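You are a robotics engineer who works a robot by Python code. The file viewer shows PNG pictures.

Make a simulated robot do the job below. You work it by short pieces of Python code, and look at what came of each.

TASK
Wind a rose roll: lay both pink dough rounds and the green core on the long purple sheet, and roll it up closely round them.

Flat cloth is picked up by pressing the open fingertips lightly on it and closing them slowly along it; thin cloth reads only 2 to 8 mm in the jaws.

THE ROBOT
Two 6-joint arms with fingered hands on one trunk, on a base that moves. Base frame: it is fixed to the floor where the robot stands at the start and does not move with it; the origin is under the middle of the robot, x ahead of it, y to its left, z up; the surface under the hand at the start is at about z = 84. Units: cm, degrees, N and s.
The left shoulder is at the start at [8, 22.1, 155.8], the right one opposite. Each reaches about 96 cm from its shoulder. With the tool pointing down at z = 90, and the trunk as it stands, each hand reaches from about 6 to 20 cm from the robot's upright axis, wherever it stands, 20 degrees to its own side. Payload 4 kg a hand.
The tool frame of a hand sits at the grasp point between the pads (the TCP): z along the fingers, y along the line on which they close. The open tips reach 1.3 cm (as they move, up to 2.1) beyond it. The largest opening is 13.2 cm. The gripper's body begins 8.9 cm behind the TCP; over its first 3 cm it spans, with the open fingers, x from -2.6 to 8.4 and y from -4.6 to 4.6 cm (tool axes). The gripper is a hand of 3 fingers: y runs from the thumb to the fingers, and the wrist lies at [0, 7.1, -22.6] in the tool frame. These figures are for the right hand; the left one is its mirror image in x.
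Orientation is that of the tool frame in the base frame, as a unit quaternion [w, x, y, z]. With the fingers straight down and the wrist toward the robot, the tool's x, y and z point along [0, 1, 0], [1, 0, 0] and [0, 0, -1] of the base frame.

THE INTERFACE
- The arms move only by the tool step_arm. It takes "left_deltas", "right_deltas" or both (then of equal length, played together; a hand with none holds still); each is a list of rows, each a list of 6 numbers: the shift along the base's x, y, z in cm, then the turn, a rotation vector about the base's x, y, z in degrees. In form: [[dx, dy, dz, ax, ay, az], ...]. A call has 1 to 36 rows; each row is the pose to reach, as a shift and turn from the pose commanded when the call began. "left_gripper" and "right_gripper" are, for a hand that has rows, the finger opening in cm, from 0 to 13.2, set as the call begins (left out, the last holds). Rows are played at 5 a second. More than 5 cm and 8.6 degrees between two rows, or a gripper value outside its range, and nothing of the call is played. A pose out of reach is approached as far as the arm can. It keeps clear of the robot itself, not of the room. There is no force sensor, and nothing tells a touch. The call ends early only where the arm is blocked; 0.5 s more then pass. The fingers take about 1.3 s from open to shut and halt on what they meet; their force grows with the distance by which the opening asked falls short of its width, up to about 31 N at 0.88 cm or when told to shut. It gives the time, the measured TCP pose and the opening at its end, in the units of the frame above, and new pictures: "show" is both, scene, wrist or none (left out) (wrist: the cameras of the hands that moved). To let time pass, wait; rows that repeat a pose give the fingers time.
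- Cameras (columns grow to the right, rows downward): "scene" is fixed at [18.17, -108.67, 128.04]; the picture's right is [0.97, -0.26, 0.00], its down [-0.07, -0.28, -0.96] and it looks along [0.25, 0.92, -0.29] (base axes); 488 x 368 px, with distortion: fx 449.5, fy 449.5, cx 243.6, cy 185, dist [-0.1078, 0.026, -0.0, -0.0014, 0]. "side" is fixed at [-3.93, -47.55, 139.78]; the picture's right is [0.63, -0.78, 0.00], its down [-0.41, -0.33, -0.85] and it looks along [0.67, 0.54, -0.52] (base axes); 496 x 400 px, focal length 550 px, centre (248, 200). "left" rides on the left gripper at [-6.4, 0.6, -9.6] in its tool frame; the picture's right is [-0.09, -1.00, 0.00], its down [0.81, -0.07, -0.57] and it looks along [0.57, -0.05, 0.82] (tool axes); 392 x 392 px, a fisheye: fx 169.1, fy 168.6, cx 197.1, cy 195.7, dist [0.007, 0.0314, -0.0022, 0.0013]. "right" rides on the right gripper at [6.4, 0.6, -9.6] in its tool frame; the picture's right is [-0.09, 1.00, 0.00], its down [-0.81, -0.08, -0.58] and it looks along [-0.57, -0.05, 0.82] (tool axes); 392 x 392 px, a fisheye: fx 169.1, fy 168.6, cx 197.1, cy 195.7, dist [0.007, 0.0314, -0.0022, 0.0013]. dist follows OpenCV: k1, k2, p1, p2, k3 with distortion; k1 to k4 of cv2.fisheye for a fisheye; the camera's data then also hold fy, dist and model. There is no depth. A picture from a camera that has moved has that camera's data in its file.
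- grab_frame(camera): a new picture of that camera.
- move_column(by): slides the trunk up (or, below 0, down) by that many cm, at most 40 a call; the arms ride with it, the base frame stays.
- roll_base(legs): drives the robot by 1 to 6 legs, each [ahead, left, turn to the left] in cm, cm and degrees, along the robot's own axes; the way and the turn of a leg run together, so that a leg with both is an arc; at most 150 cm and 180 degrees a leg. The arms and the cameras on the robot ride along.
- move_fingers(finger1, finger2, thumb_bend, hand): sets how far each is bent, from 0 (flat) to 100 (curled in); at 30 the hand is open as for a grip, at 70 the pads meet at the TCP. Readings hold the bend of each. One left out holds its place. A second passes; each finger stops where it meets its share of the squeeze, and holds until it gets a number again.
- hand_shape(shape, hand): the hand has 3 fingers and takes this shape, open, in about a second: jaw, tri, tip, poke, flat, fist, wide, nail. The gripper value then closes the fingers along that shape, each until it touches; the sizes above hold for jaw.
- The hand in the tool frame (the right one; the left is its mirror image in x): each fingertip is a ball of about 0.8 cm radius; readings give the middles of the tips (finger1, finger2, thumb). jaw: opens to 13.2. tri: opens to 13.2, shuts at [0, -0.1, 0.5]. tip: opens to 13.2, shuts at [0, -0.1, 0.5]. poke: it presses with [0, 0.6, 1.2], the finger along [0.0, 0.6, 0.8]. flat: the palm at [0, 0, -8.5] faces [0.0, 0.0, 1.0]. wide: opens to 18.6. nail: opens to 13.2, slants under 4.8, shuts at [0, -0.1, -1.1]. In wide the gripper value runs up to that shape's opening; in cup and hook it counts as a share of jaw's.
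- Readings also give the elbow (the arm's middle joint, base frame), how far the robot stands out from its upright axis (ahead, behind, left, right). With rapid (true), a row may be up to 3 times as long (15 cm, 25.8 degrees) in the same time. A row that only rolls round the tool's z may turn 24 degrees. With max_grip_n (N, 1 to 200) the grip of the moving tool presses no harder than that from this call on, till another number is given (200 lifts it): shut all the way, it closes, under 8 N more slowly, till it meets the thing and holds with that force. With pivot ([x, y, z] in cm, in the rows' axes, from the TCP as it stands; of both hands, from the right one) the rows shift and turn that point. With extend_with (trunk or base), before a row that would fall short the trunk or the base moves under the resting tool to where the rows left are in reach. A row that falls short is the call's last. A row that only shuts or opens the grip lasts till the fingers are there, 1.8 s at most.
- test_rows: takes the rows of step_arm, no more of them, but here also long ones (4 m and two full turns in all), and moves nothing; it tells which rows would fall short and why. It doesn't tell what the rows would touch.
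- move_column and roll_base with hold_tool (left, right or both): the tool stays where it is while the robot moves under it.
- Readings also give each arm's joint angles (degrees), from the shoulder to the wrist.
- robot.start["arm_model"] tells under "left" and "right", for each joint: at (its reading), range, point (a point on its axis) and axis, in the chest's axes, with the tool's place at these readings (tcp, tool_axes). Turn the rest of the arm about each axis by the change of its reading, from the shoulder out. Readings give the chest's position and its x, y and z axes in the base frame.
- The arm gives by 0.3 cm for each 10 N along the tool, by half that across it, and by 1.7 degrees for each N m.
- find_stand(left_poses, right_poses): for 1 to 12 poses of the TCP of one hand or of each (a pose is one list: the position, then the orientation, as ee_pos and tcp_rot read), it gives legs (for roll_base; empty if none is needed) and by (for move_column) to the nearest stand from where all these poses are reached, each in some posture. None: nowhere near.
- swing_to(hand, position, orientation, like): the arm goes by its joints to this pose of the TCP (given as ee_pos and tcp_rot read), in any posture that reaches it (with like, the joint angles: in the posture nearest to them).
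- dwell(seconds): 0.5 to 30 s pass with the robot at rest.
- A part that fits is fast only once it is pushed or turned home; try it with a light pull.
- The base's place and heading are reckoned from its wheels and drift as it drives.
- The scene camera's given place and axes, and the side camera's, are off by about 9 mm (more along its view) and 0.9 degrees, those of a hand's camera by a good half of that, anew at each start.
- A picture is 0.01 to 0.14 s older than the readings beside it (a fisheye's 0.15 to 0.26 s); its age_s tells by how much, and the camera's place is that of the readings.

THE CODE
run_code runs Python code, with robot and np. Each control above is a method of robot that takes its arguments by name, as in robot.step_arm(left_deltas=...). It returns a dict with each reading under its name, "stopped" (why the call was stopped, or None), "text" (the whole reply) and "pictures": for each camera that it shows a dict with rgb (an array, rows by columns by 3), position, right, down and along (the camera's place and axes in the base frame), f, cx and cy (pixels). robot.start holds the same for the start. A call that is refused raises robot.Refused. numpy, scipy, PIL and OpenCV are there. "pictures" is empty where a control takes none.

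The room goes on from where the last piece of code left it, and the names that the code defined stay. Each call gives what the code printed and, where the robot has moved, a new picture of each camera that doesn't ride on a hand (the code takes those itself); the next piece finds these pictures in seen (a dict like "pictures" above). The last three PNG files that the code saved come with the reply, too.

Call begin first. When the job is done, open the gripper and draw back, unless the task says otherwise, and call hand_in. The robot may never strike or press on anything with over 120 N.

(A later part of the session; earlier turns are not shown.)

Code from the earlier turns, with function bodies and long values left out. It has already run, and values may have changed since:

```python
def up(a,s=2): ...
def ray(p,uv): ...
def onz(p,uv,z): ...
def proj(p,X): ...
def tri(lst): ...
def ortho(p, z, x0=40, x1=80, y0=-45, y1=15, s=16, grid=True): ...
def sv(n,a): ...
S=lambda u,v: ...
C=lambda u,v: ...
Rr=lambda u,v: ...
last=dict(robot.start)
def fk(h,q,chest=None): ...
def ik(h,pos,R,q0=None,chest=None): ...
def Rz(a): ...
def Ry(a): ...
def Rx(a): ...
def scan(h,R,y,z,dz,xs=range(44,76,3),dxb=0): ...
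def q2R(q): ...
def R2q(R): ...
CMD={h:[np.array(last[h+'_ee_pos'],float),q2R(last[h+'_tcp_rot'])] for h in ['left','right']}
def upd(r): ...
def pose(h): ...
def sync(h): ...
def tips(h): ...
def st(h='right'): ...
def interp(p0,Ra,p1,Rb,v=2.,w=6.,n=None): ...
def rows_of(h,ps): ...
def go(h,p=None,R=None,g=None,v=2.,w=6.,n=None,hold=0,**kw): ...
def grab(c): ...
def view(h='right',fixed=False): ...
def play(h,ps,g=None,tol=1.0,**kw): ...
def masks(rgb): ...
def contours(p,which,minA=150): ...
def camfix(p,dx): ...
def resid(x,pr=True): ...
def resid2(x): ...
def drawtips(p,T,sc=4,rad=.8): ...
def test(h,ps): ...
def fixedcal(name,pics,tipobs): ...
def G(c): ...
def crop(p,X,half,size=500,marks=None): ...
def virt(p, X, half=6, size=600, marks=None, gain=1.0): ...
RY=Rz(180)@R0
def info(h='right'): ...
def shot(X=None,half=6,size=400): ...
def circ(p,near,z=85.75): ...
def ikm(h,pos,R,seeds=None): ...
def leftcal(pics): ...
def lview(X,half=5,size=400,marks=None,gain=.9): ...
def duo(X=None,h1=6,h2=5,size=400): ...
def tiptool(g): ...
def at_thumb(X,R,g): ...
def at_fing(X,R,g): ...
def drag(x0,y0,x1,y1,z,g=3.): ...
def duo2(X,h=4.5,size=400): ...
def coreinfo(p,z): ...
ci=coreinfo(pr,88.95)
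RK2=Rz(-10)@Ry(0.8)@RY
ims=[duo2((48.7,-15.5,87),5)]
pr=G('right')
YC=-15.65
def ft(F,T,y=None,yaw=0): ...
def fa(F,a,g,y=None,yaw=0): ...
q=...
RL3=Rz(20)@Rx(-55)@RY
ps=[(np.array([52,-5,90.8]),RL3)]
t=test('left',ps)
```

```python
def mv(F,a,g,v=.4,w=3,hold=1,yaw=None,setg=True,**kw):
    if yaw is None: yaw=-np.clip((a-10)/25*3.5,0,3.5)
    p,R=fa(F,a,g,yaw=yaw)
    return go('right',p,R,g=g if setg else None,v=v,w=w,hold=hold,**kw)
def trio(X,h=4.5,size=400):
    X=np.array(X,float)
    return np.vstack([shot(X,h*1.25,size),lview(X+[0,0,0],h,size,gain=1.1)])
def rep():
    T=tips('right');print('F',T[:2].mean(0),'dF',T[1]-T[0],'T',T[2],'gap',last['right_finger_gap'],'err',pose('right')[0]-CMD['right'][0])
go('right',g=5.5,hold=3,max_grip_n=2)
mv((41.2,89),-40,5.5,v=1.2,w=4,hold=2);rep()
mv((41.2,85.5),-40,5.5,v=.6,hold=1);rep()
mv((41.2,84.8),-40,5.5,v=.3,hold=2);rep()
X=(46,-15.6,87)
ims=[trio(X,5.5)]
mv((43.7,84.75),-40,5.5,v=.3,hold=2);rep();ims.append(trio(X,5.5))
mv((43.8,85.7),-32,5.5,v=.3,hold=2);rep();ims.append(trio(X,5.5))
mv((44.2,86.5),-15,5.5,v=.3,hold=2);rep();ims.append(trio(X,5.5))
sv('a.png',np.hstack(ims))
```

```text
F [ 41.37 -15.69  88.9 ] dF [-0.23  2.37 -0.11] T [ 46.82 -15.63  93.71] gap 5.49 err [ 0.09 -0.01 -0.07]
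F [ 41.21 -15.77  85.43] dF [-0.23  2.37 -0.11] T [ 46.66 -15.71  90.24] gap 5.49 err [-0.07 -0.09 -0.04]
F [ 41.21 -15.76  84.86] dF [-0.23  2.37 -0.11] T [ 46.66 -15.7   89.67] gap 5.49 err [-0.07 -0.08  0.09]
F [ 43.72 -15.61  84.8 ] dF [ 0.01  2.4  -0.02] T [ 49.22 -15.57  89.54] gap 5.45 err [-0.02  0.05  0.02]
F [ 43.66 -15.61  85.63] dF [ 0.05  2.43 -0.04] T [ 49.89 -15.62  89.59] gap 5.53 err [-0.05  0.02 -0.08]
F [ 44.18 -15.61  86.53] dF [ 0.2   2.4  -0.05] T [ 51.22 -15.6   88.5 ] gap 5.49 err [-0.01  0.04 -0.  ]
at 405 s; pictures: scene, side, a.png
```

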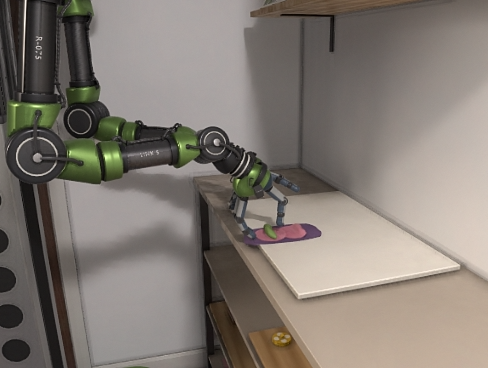

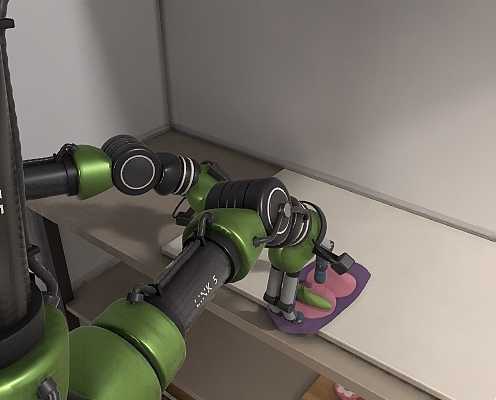

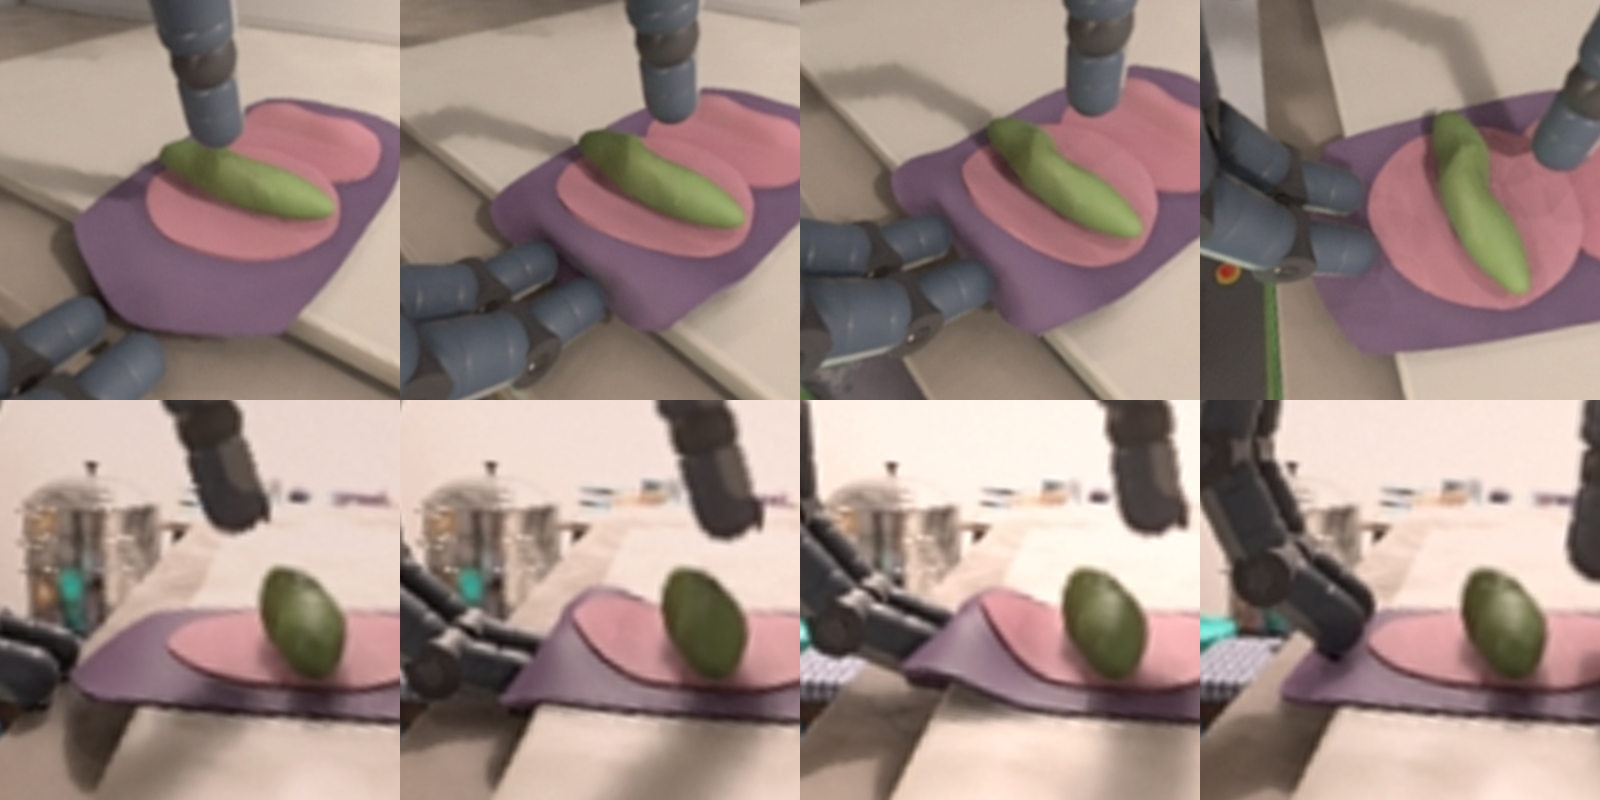

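```python
mv((43.8,88.5),-20,5.5,v=.5,hold=0)
mv((40.3,88),-40,5.5,v=.8,hold=0)
mv((40.3,84.9),-40,5.5,v=.6,hold=3);rep()
robot.dwell(seconds=.5)
pr=G('right');pl=G('left');psn=G('scene')
X=(43.5,-15.6,85.5)
vr=virt(pr,X,4,600,gain=1.3);vl=virt(pl,X,4,600,gain=1.1);vs=virt(psn,X,6,600,gain=1.3)
sv('a.png',np.hstack([vr['rgb'],vl['rgb'],vs['rgb']]))
sv('b.png',ortho(pr,85.8,39,64,-25,-6,s=32))
```

```text
F [ 40.39 -15.79  84.97] dF [-0.04  2.39  0.03] T [ 45.85 -15.76  89.7 ] gap 5.5 err [ 0.01 -0.14  0.03]
at 411 s; pictures: scene, side, a.png, b.png
```

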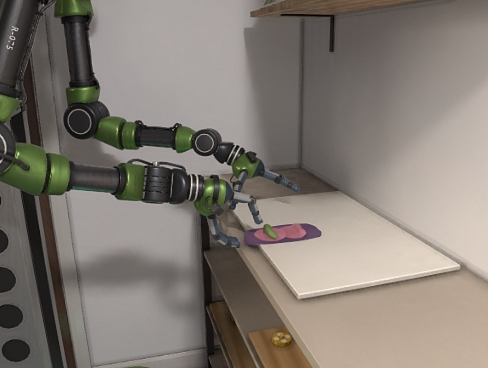

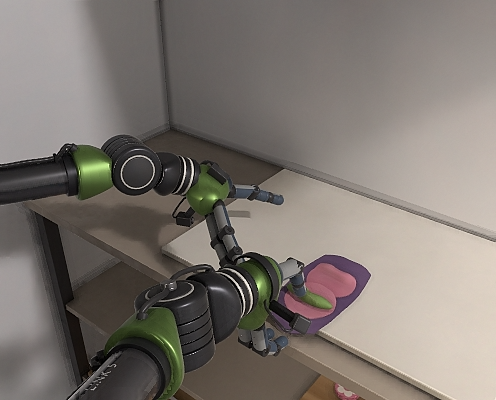

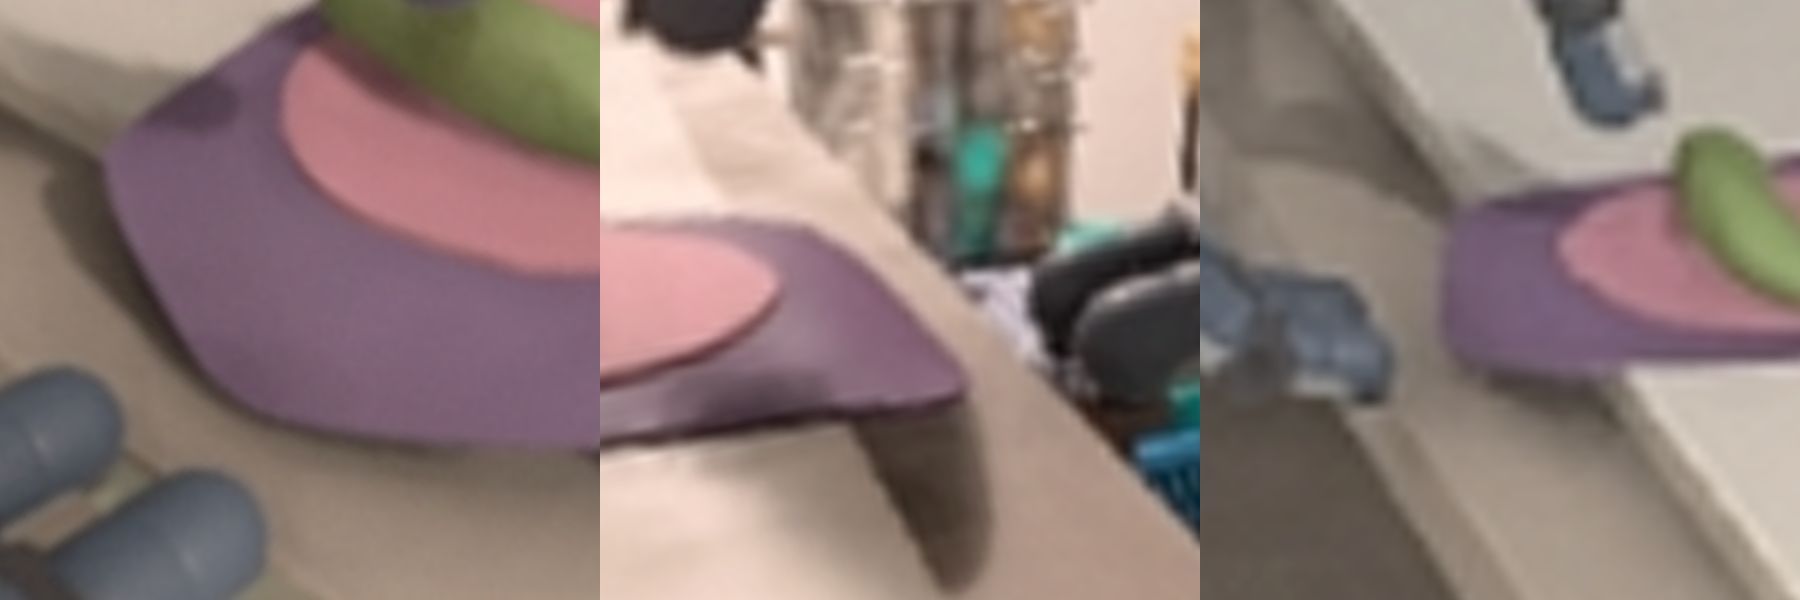

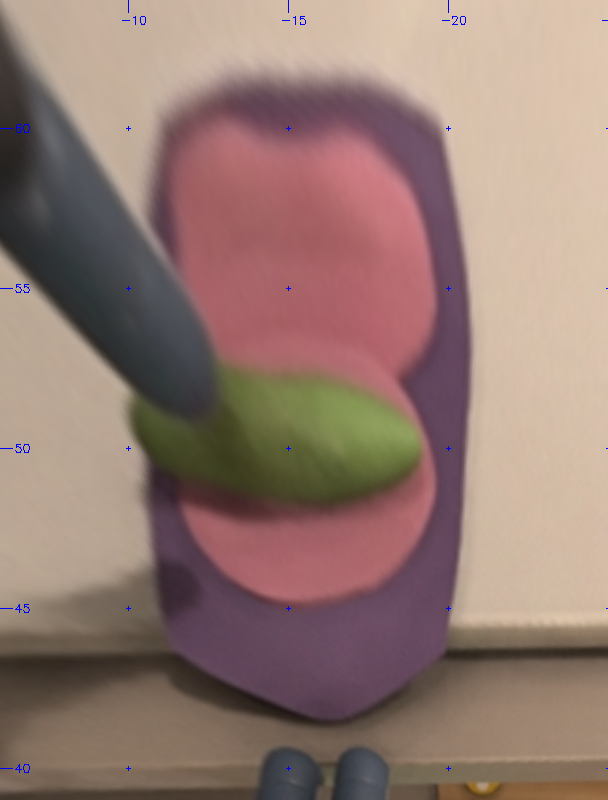

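```python
print(pr['position'])
print(tri([(vr,(235,400)),(vs,(1455-1200,345))]), onz(vr,(235,400),84.8),onz(vr,(235,400),85.1))
for a in [-35,-40,-45]:
  q=last['right_joint angles']
  for y in [-15.65,-18,-20,-22.5]:
    p,R=fa((43.9,84.7),a,5.5,y=y);q,e=ik('right',p,R,q);print(a,y,q.round(0),round(e,2))
  q=last['right_joint angles']
  for y in [-12,-8.8]:
    p,R=fa((43.9,84.7),a,5.5,y=y);q,e=ik('right',p,R,q);print(a,y,q.round(0),round(e,2))
```

```text
[ 36.21 -21.95  94.58]
(array([ 42.46, -15.46,  84.48]), [0.16, 0.16]) [[ 42.08 -15.72  84.8 ]] [[ 41.9  -15.91  85.1 ]]
-35 -15.65 [ -18.  -24.    0.  102.  -76.  -18. -100.] 0.0
-35 -18 [ -12.  -25.    0.  103.  -72.  -12. -106.] 0.0
-35 -20 [  -6.  -25.    0.  103.  -60.   -7. -118.] 0.0
-35 -22.5 [   0.  -25.    0.  103.   -8.   -3. -172.] 0.2
-35 -12 [-27. -22.   0. 101. -78. -26. -96.] 0.0
-35 -8.8 [-34. -19.   0.  99. -78. -33. -95.] 0.0
-40 -15.65 [ -19.  -25.    0.  101. -101.  -19.  -75.] 0.0
-40 -18 [ -12.  -26.    0.  101. -110.  -13.  -68.] 0.0
-40 -20 [  -6.  -26.    0.  101. -127.   -8.  -52.] 0.0
-40 -22.5 [  -0.  -27.    0.  102. -164.   -5.  -16.] 0.32
-40 -12 [-28. -23.   0.  99. -94. -28. -80.] 0.0
-40 -8.8 [-35. -20.   0.  98. -91. -35. -82.] 0.0
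-45 -15.65 [ -20.  -26.    0.   98. -120.  -23.  -56.] 0.0
-45 -18 [ -13.  -27.    0.   99. -133.  -18.  -44.] 0.0
-45 -20 [  -7.  -27.    0.   99. -152.  -15.  -27.] 0.0
-45 -22.5 [  -2.  -27.    0.   99. -164.  -13.  -16.] 0.59
-45 -12 [ -30.  -24.    0.   97. -108.  -32.  -66.] 0.0
-45 -8.8 [ -37.  -21.    0.   95. -102.  -38.  -71.] 0.0
at 411 s; pictures: none, as the robot has not moved
```

```python
go('left',(52,2.5,90.8),hold=0)
def mvy(F,y,a,g,v=.4,w=3,hold=1):
    p,R=fa(F,a,g,y=y);return go('right',p,R,v=v,w=w,hold=hold)
mvy((40.3,86),-15.65,-40,5.5,v=.6,hold=0)
mvy((40.8,86),-8.6,-40,5.5,v=1.,hold=0)
mvy((43.6,85.6),-8.6,-40,5.5,v=.5,hold=1);rep()
mvy((43.65,84.68),-8.6,-40,5.5,v=.25,hold=2);rep()
ims=[trio((44,-12,85.7),5)]
for y in [-10.2,-11.8,-13.4]:
    mvy((43.7,84.68),y,-40,5.5,v=.25,hold=2);rep();ims.append(trio((44,-13,85.7),5))
sv('a.png',np.hstack(ims))
```

```text
F [43.73 -8.39 85.76] dF [-0.04  2.39  0.03] T [49.19 -8.36 90.49] gap 5.5 err [0.05 0.21 0.12]
F [43.64 -8.51 84.98] dF [-0.04  2.39  0.03] T [49.1  -8.48 89.71] gap 5.43 err [-0.09  0.09  0.26]
F [ 43.68 -10.16  84.77] dF [ 0.09  2.35 -0.03] T [ 49.21 -10.09  89.57] gap 5.49 err [-0.03  0.08  0.12]
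F [ 43.85 -11.79  84.73] dF [0.01 2.38 0.01] T [ 49.34 -11.76  89.49] gap 5.48 err [0.1  0.01 0.04]
F [ 43.57 -13.34  84.86] dF [-0.09  2.4  -0.05] T [ 49.11 -13.32  89.65] gap 5.48 err [-0.13  0.05  0.2 ]
at 424 s; pictures: scene, side, a.png
```

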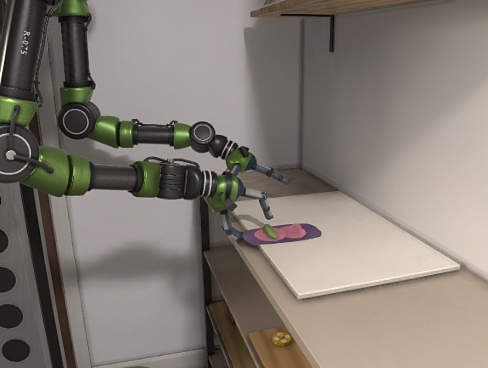

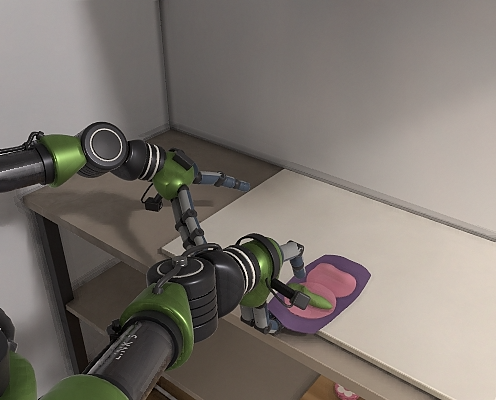

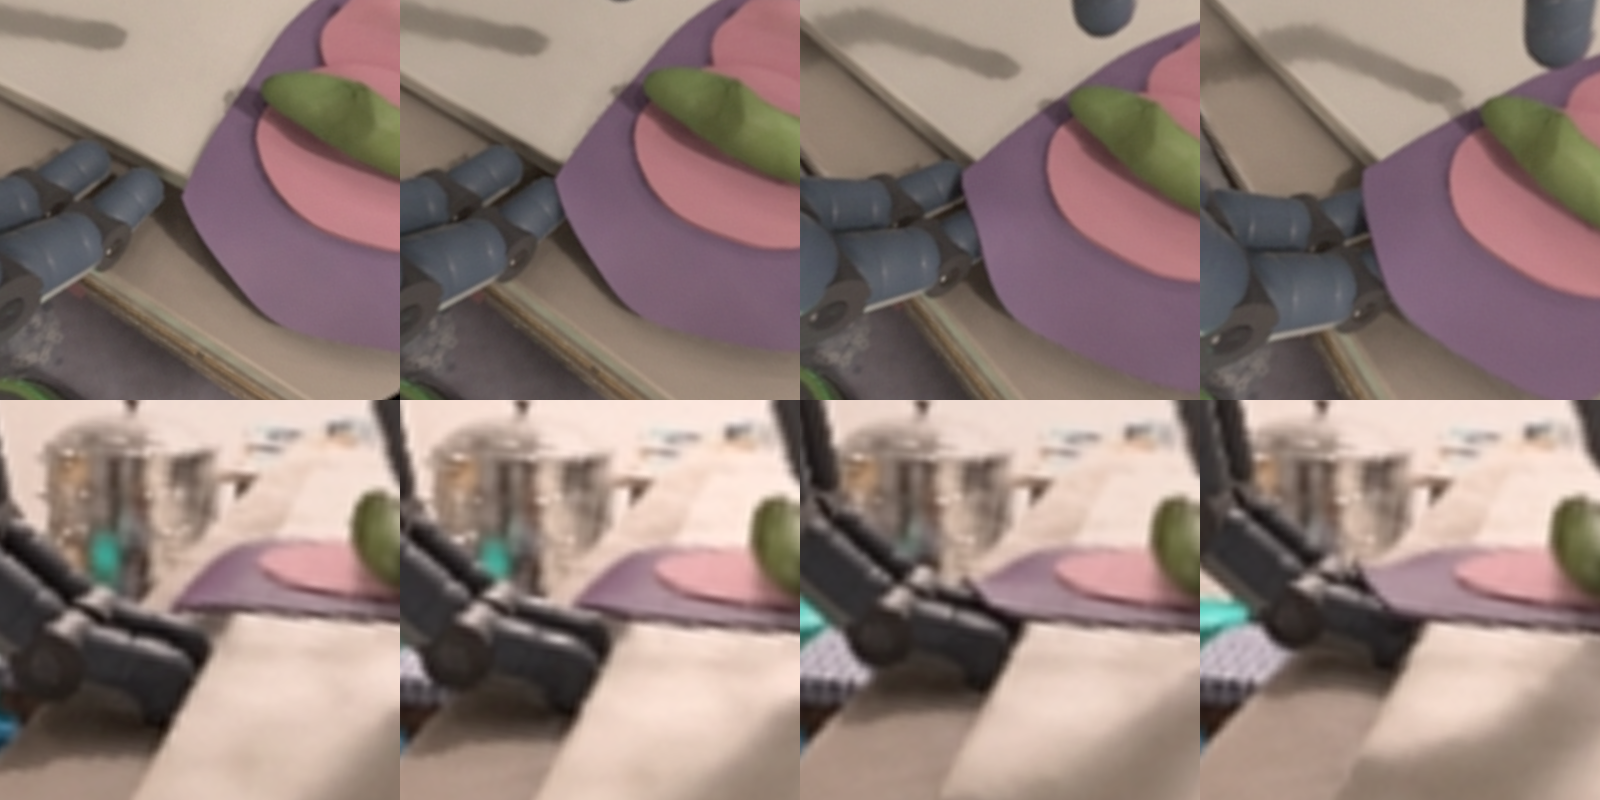

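```python
mvy((43.7,84.72),-15.65,-40,5.5,v=.25,hold=2);rep()
go('left',(52,-5,90.8),hold=2)
X=(46,-15.6,87)
ims=[trio(X,5)]
mv((43.85,85.6),-38,5.5,v=.25,hold=2);rep();ims.append(trio(X,5))
mv((44.3,86.5),-30,5.5,v=.25,hold=2);rep();ims.append(trio(X,5))
sv('a.png',np.hstack(ims))
```

```text
F [ 43.58 -15.58  84.66] dF [ 0.06  2.44 -0.05] T [ 49.2  -15.54  89.45] gap 5.57 err [-0.04  0.08 -0.04]
F [ 43.81 -15.64  85.57] dF [-0.06  2.35  0.05] T [ 49.53 -15.64  90.21] gap 5.5 err [-0.02 -0.02  0.03]
F [ 44.26 -15.64  86.49] dF [-0.04  2.35  0.06] T [ 50.56 -15.67  90.32] gap 5.5 err [-0.01 -0.03  0.06]
at 431 s; pictures: scene, side, a.png
```

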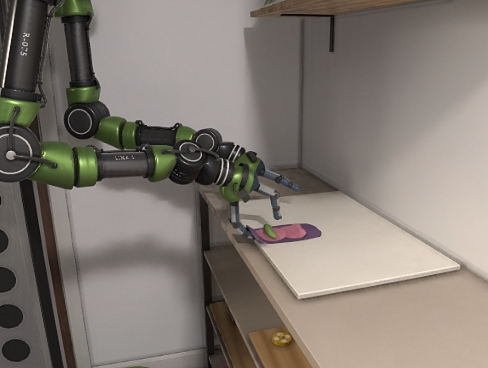

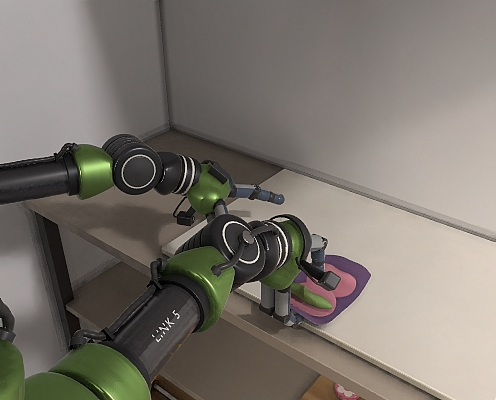

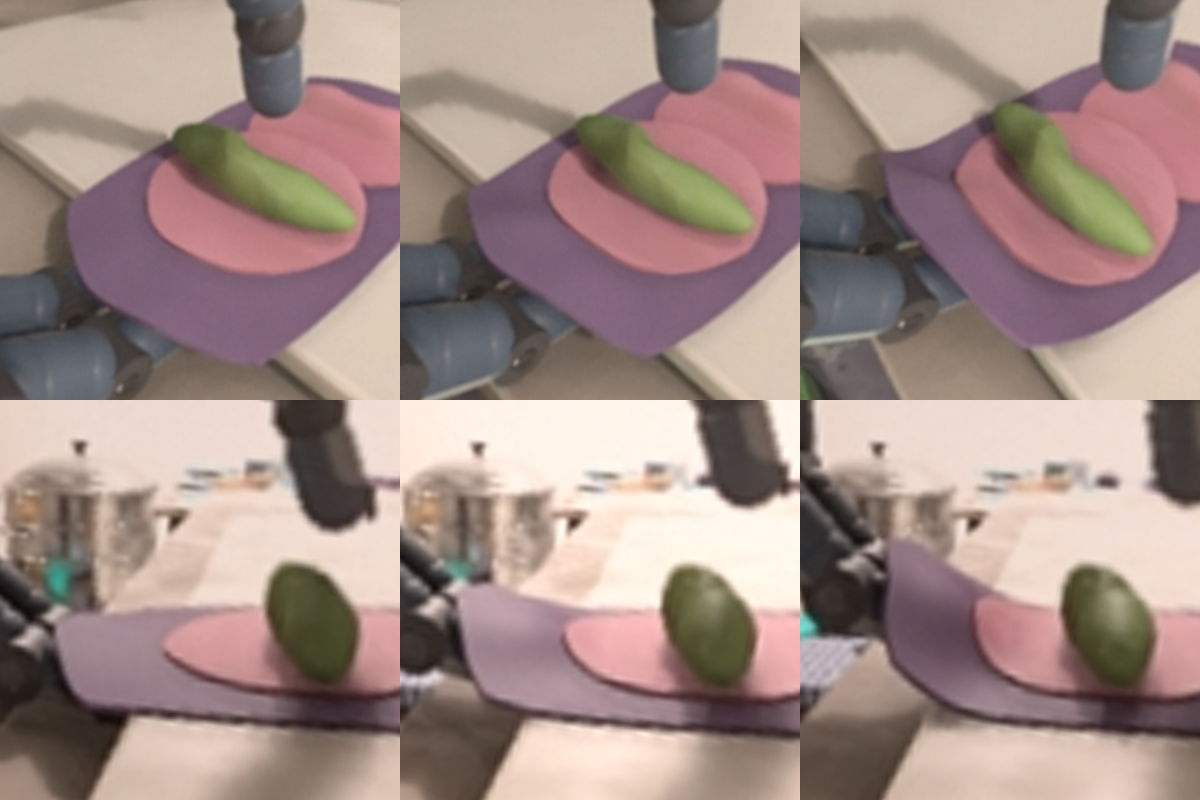

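```python
X=(47.5,-15.6,87.5)
ims=[]
mv((44.8,87.3),-15,5.5,v=.25,hold=1);rep();ims.append(trio(X,4.5))
mv((45.2,87.8),0,5.5,v=.25,hold=1);rep();ims.append(trio(X,4.5))
mv((45.5,88.1),8,4.7,v=.25,hold=1);rep();ims.append(trio(X,4.5))
mv((45.8,88.3),13,3.9,v=.25,hold=1);rep();ims.append(trio(X,4.5))
sv('a.png',np.hstack(ims))
```

```text
F [ 44.78 -15.71  87.18] dF [-0.04  2.35  0.07] T [ 51.85 -15.71  89.25] gap 5.5 err [ 0.02 -0.09 -0.05]
F [ 45.07 -15.63  87.64] dF [-0.02  2.35  0.06] T [ 52.44 -15.62  87.8 ] gap 5.5 err [-0.07  0.   -0.11]
F [ 45.4  -15.79  88.09] dF [0.03 2.39 0.11] T [ 51.88 -15.75  87.42] gap 4.77 err [-0.04 -0.12  0.04]
F [ 45.95 -15.52  88.32] dF [-0.11  2.43  0.02] T [ 51.4  -15.6   87.25] gap 3.82 err [0.12 0.09 0.05]
at 436 s; pictures: scene, side, a.png
```

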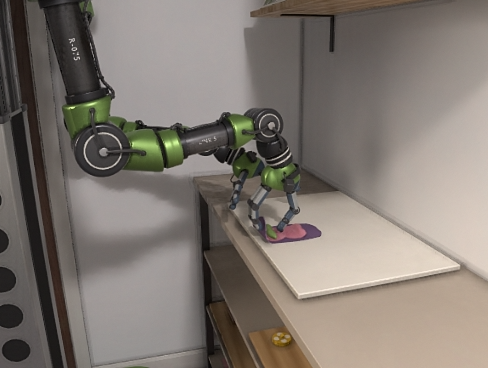

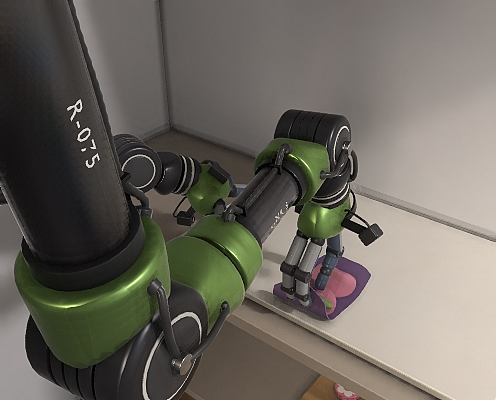

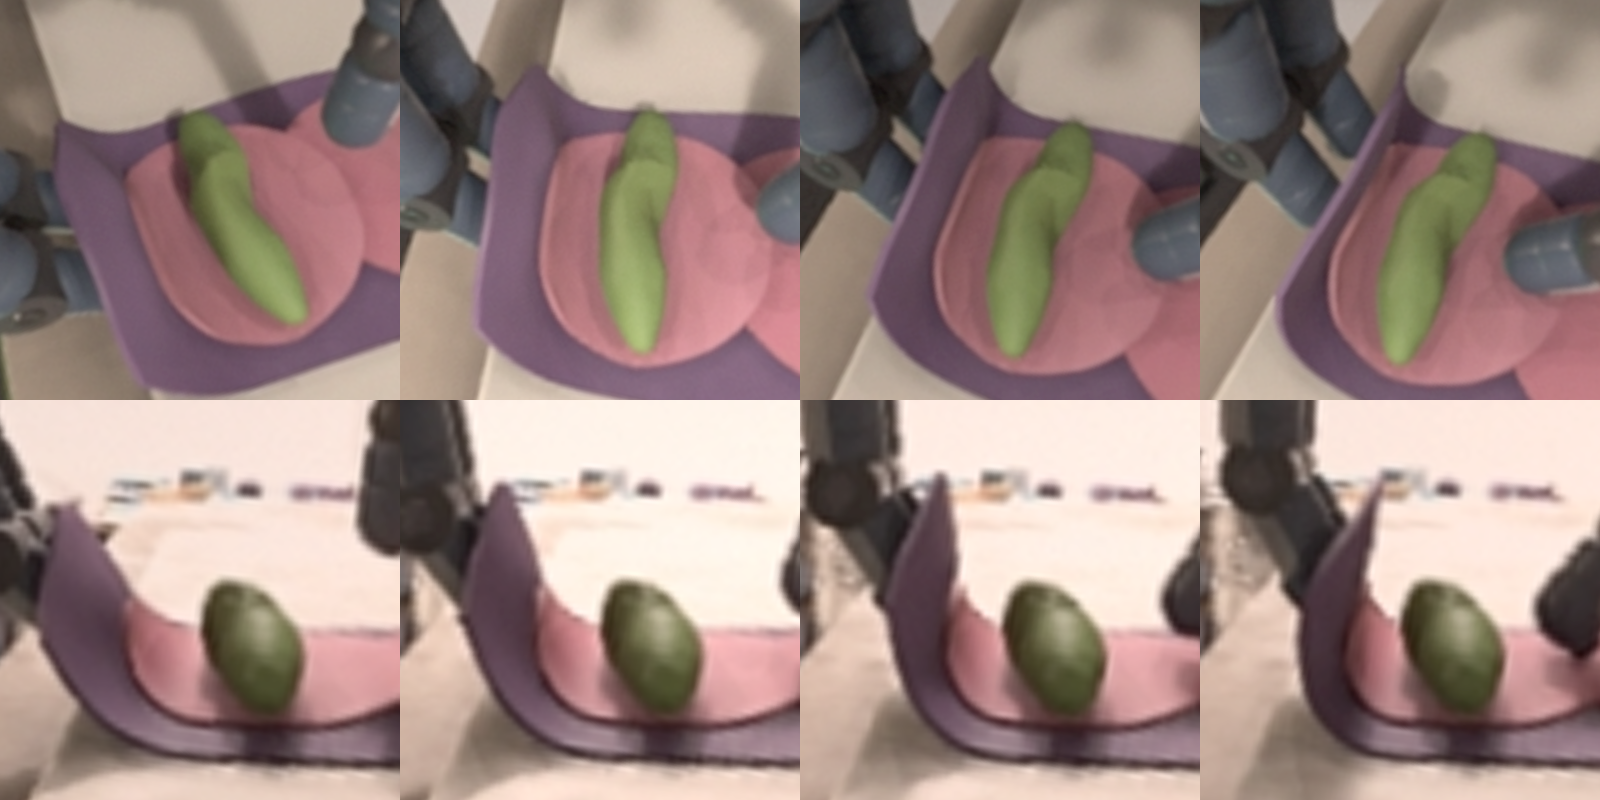

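```python
X=(48.3,-15.6,87.5)
ims=[]
mv((46.5,88.8),21,3.3,v=.25,hold=1);rep();ims.append(trio(X,4))
mv((47.1,89.1),27,2.8,v=.25,hold=1);rep();ims.append(trio(X,4))
mv((47.7,89.25),31,2.4,v=.25,hold=1);rep();ims.append(trio(X,4))
sv('a.png',np.hstack(ims))
```

```text
F [ 46.56 -15.65  88.96] dF [ 0.03  2.46 -0.01] T [ 51.41 -15.8   87.1 ] gap 3.33 err [ 0.14 -0.01  0.08]
F [ 47.05 -15.54  88.9 ] dF [0.05 2.43 0.03] T [ 51.1  -15.76  87.  ] gap 2.81 err [-0.06  0.09 -0.14]
F [ 47.7  -15.52  89.33] dF [0.13 2.4  0.01] T [ 51.22 -15.62  87.3 ] gap 2.37 err [0.01 0.16 0.09]
at 439 s; pictures: scene, side, a.png
```

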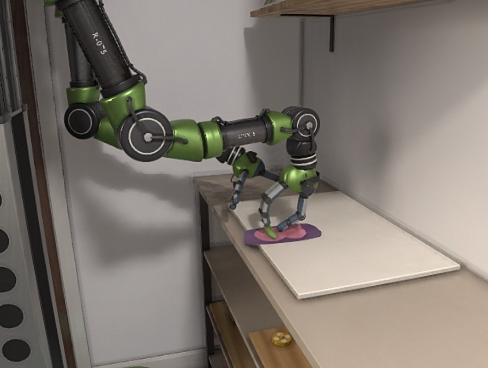

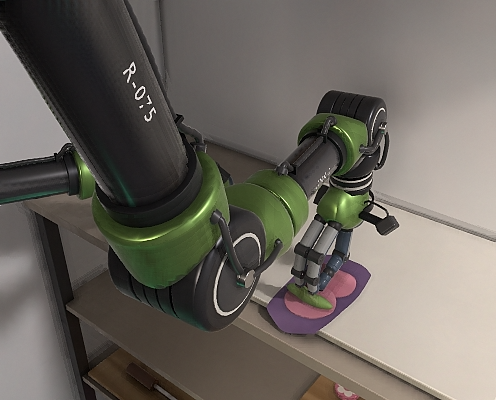

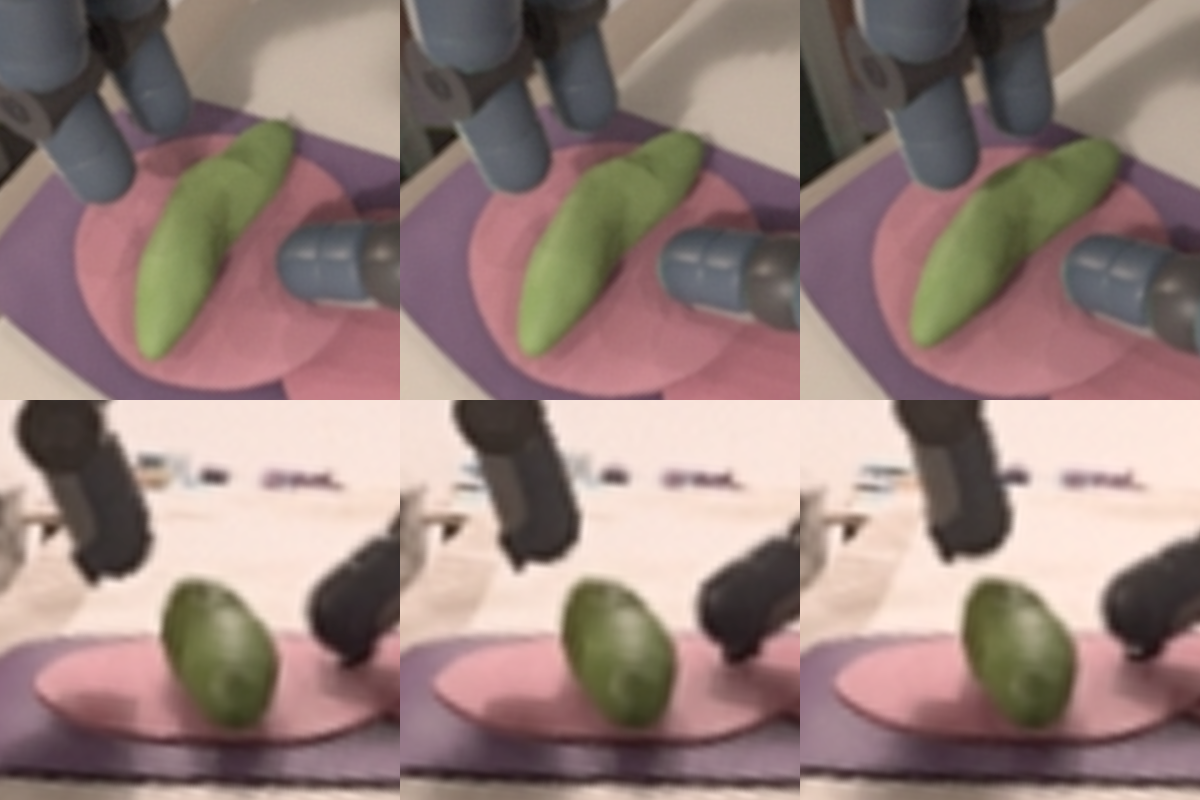

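```python
mv((47.7,92),25,2.4,v=.7,hold=0)
go('right',(50,-15.5,93),Rz(-3)@Ry(-10)@RY,g=12,hold=4)
pr=G('right');print(coreinfo(pr,87.0))
sv('b.png',np.hstack([ortho(pr,85.8,39,64,-25,-6,s=32),ortho(pr,87,39,64,-25,-6,s=32)]))
sv('a.png',lview((47,-15.5,86.5),6,900)[200:700])
```

```text
[ 48.55 -15.69   1.77   7.88 177.78]
at 443 s; pictures: scene, side, b.png, a.png
```

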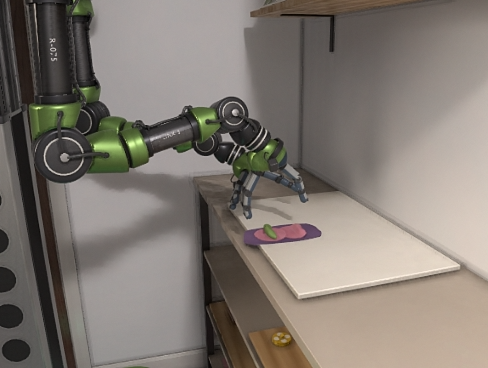

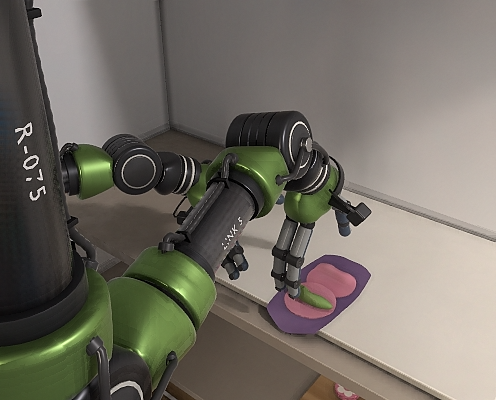

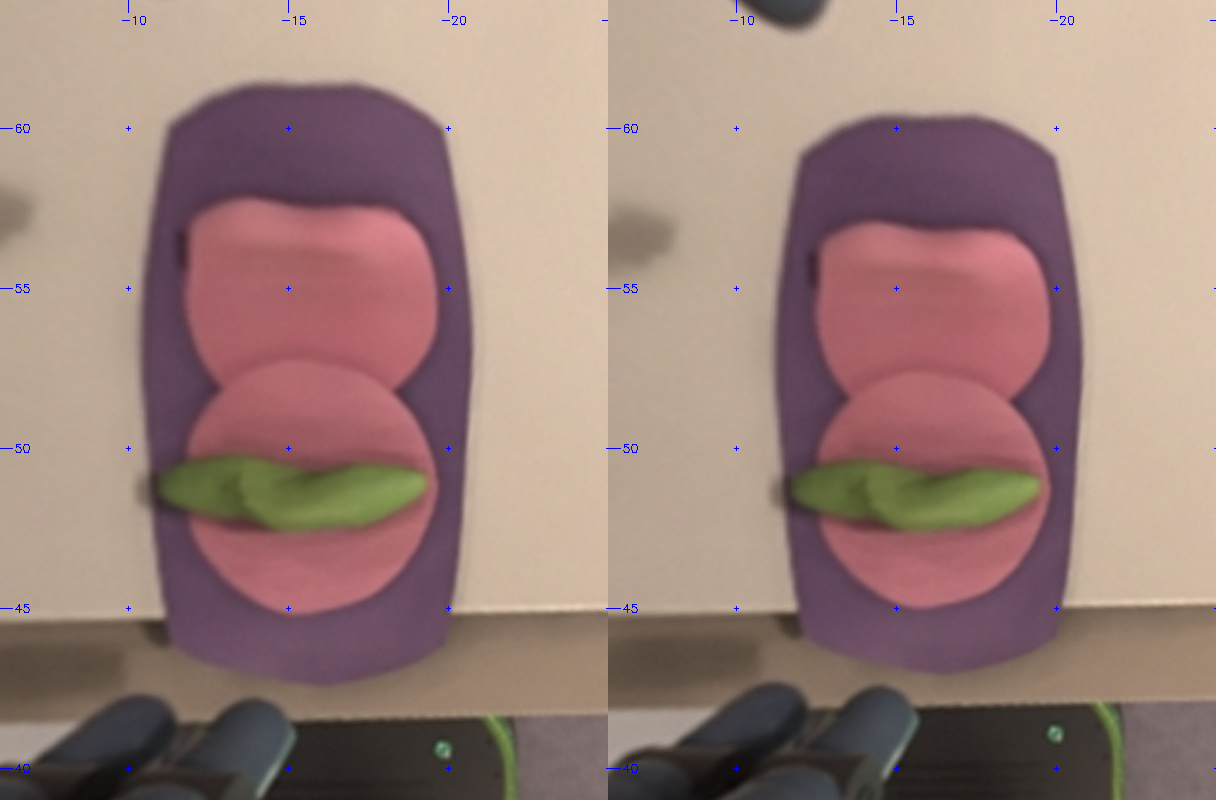

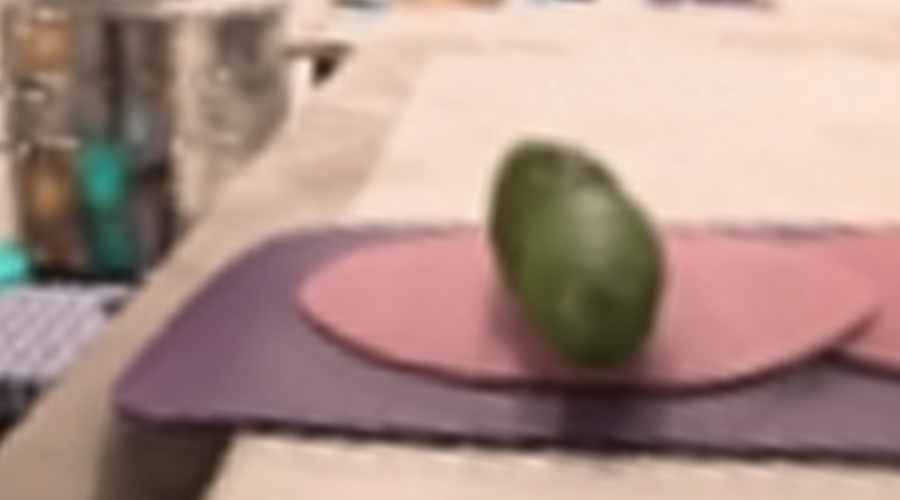

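```python
def enter():
    go('left',(52,2.5,90.8),hold=0)
    go('right',g=5.5,hold=2)
    mvy((41.5,89),-13,-40,5.5,v=1.2,w=4,hold=0)
    mvy((42,87.2),-8.6,-40,5.5,v=1.,hold=0)
    mvy((43.6,85.6),-8.6,-40,5.5,v=.5,hold=1)
    mvy((43.65,84.68),-8.6,-40,5.5,v=.25,hold=2);rep()
    mvy((43.7,84.68),-13.4,-40,5.5,v=.25,hold=0)
    mvy((43.7,84.72),-15.65,-40,5.5,v=.25,hold=1);rep()
    go('left',(52,-5,90.8),hold=2)
enter()
X=(47,-15.6,87.3)
mv((43.85,85.6),-38,5.5,v=.25,hold=0)
mv((44.3,86.5),-30,5.5,v=.25,hold=1);rep();ims=[trio(X,4.5)]
mv((44.9,86.75),-15,5.5,v=.25,hold=1);rep();ims.append(trio(X,4.5))
mv((45.2,86.85),-11,5.0,v=.25,hold=0)
mv((45.35,86.9),-8,4.5,v=.25,hold=1);rep();ims.append(trio(X,4.5))
mv((45.5,86.95),-5,4.0,v=.25,hold=0)
mv((45.7,87.0),-2,3.5,v=.25,hold=1);rep();ims.append(trio(X,4.5))
sv('a.png',np.hstack(ims))
```

```text
F [43.58 -8.69 84.86] dF [-0.07  2.36 -0.  ] T [49.05 -8.66 89.53] gap 5.45 err [-0.08 -0.08  0.17]
F [ 43.59 -15.68  84.7 ] dF [-0.08  2.45  0.03] T [ 49.16 -15.65  89.44] gap 5.58 err [-0.02 -0.02  0.05]
F [ 44.39 -15.76  86.42] dF [-0.06  2.51  0.14] T [ 50.6  -15.68  90.13] gap 5.56 err [ 0.1  -0.08 -0.05]
F [ 44.8  -15.65  86.63] dF [-0.    2.51  0.15] T [ 51.76 -15.63  88.6 ] gap 5.56 err [-0.08  0.   -0.09]
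F [ 45.34 -15.67  86.95] dF [0.03 2.43 0.08] T [ 51.4  -15.62  87.87] gap 4.45 err [0.01 0.05 0.07]
F [ 45.64 -15.74  86.96] dF [-0.15  2.38  0.01] T [ 50.81 -15.68  87.25] gap 3.46 err [-0.03 -0.04 -0.06]
at 470 s; pictures: scene, side, a.png
```

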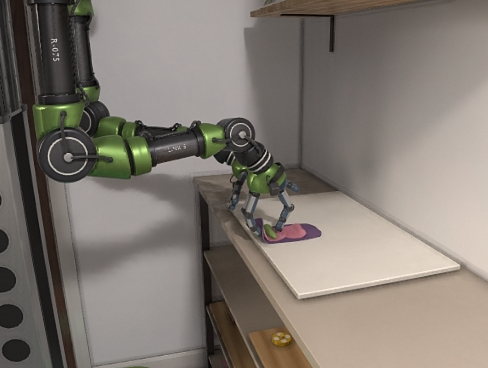

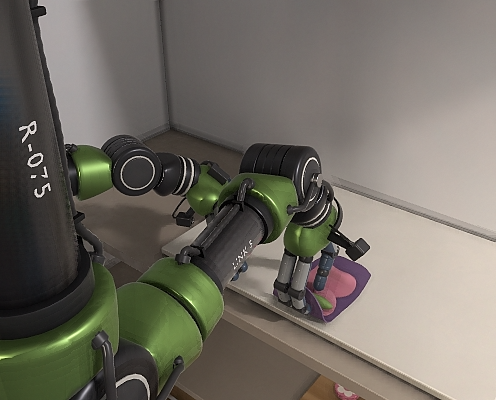

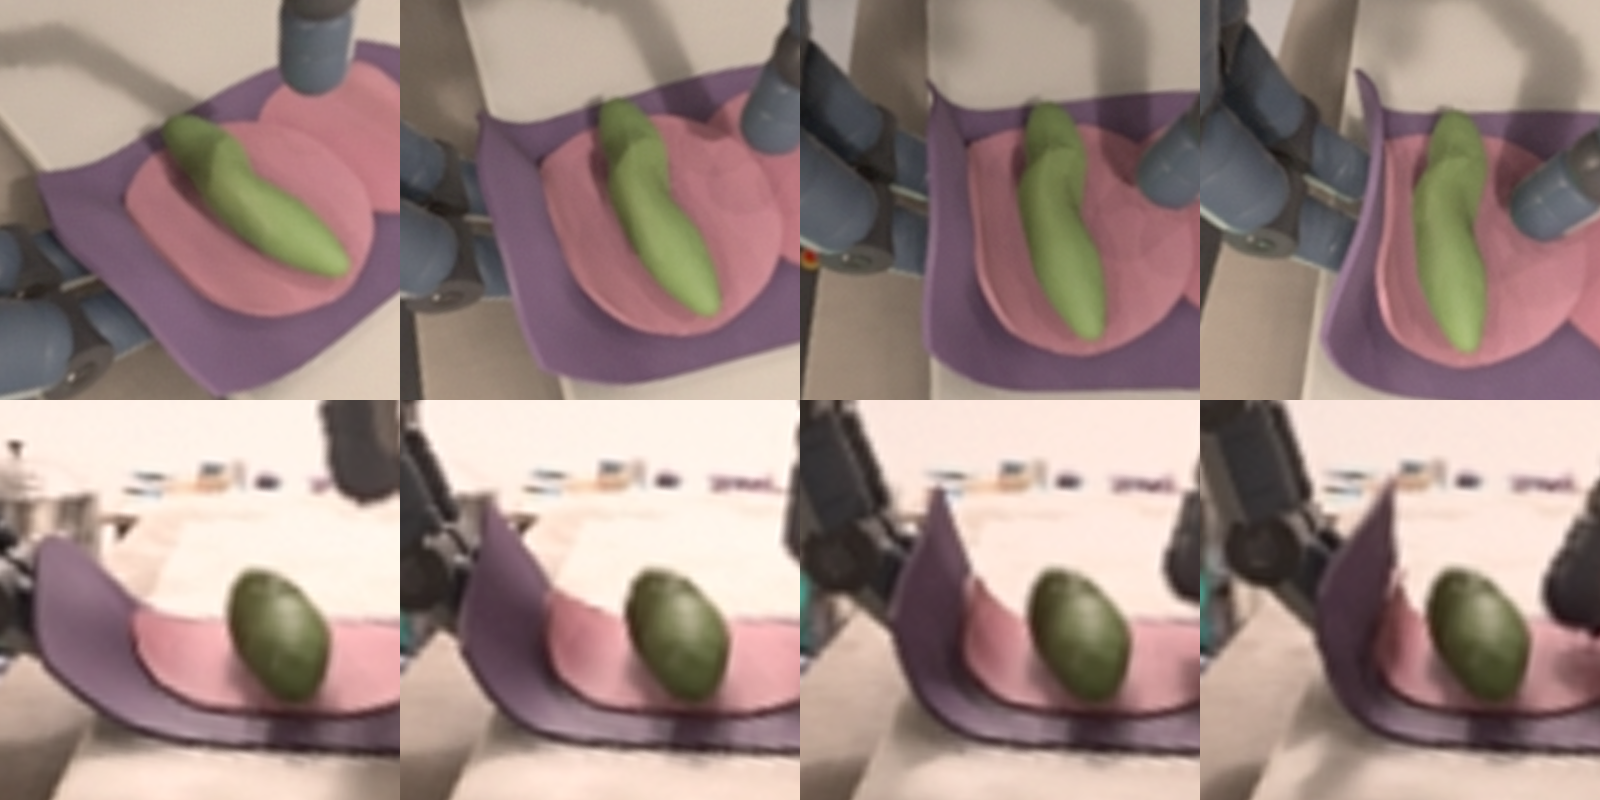

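```python
X=(48,-15.6,87.5)
ims=[]
mv((46.0,87.2),2,2.95,v=.2,hold=2);rep();ims.append(trio(X,4))
mv((46.3,87.45),6,2.4,v=.2,hold=2);rep();ims.append(trio(X,4))
mv((46.7,87.8),11,2.4,v=.2,hold=2);rep();ims.append(trio(X,4))
sv('a.png',np.hstack(ims))
```

```text
F [ 46.13 -15.59  87.27] dF [-0.13  2.38  0.03] T [ 50.69 -15.53  87.17] gap 2.95 err [0.11 0.06 0.03]
F [ 46.35 -15.73  87.48] dF [-0.12  2.37  0.07] T [ 50.51 -15.69  87.17] gap 2.44 err [ 0.1  -0.07  0.05]
F [ 46.72 -15.57  87.77] dF [-0.08  2.3   0.12] T [ 50.86 -15.55  87.13] gap 2.44 err [0.09 0.07 0.01]
at 474 s; pictures: scene, side, a.png
```

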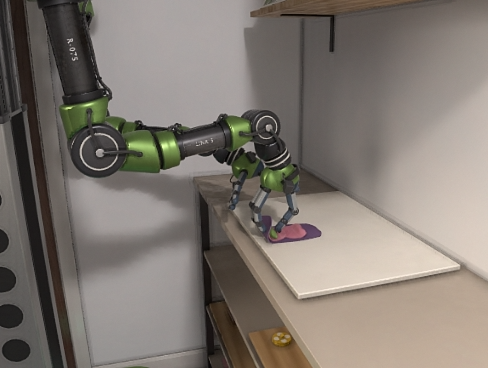

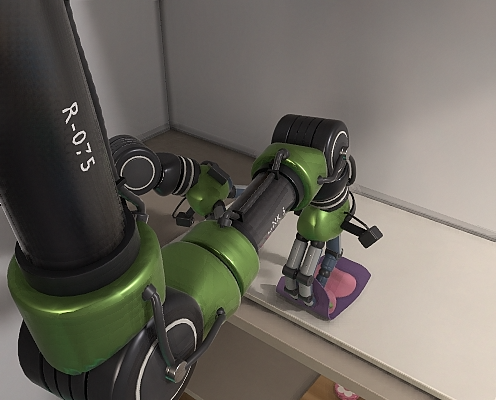

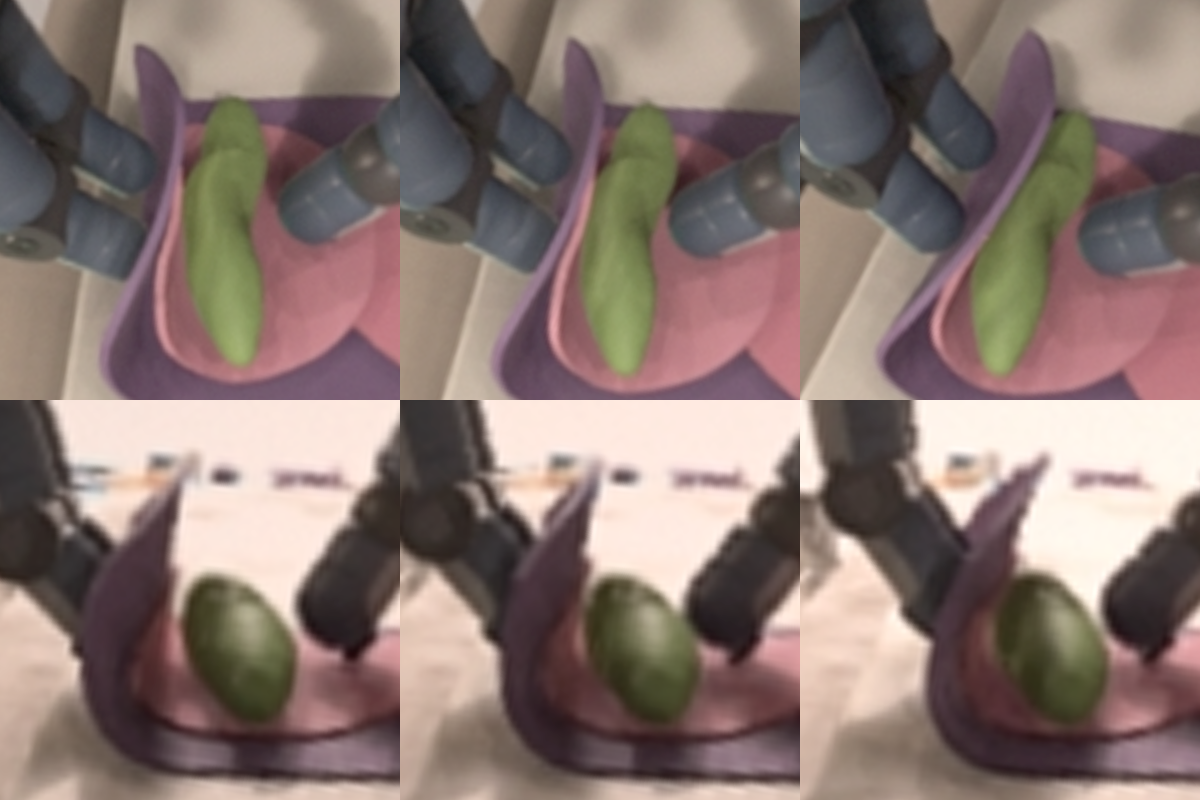

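```python
X=(48.8,-15.6,87.5)
ims=[]
mv((47.1,88.15),17.5,2.05,v=.2,hold=2);rep();ims.append(trio(X,4))
mv((47.55,88.5),24,2.05,v=.2,hold=2);rep();ims.append(trio(X,4))
mv((48.1,88.8),29,2.05,v=.2,hold=2);rep();ims.append(trio(X,4))
sv('a.png',np.hstack(ims))
```

```text
F [ 47.13 -15.61  88.04] dF [ 0.04  2.21 -0.02] T [ 50.67 -15.7   87.03] gap 2.14 err [ 0.03  0.09 -0.11]
F [ 47.6  -15.7   88.41] dF [ 0.07  2.21 -0.01] T [ 51.   -15.82  87.  ] gap 2.11 err [ 0.05  0.01 -0.09]
F [ 48.22 -15.63  88.77] dF [ 0.11  2.21 -0.02] T [ 51.48 -15.82  87.06] gap 2.11 err [ 0.12  0.07 -0.03]
at 478 s; pictures: scene, side, a.png
```

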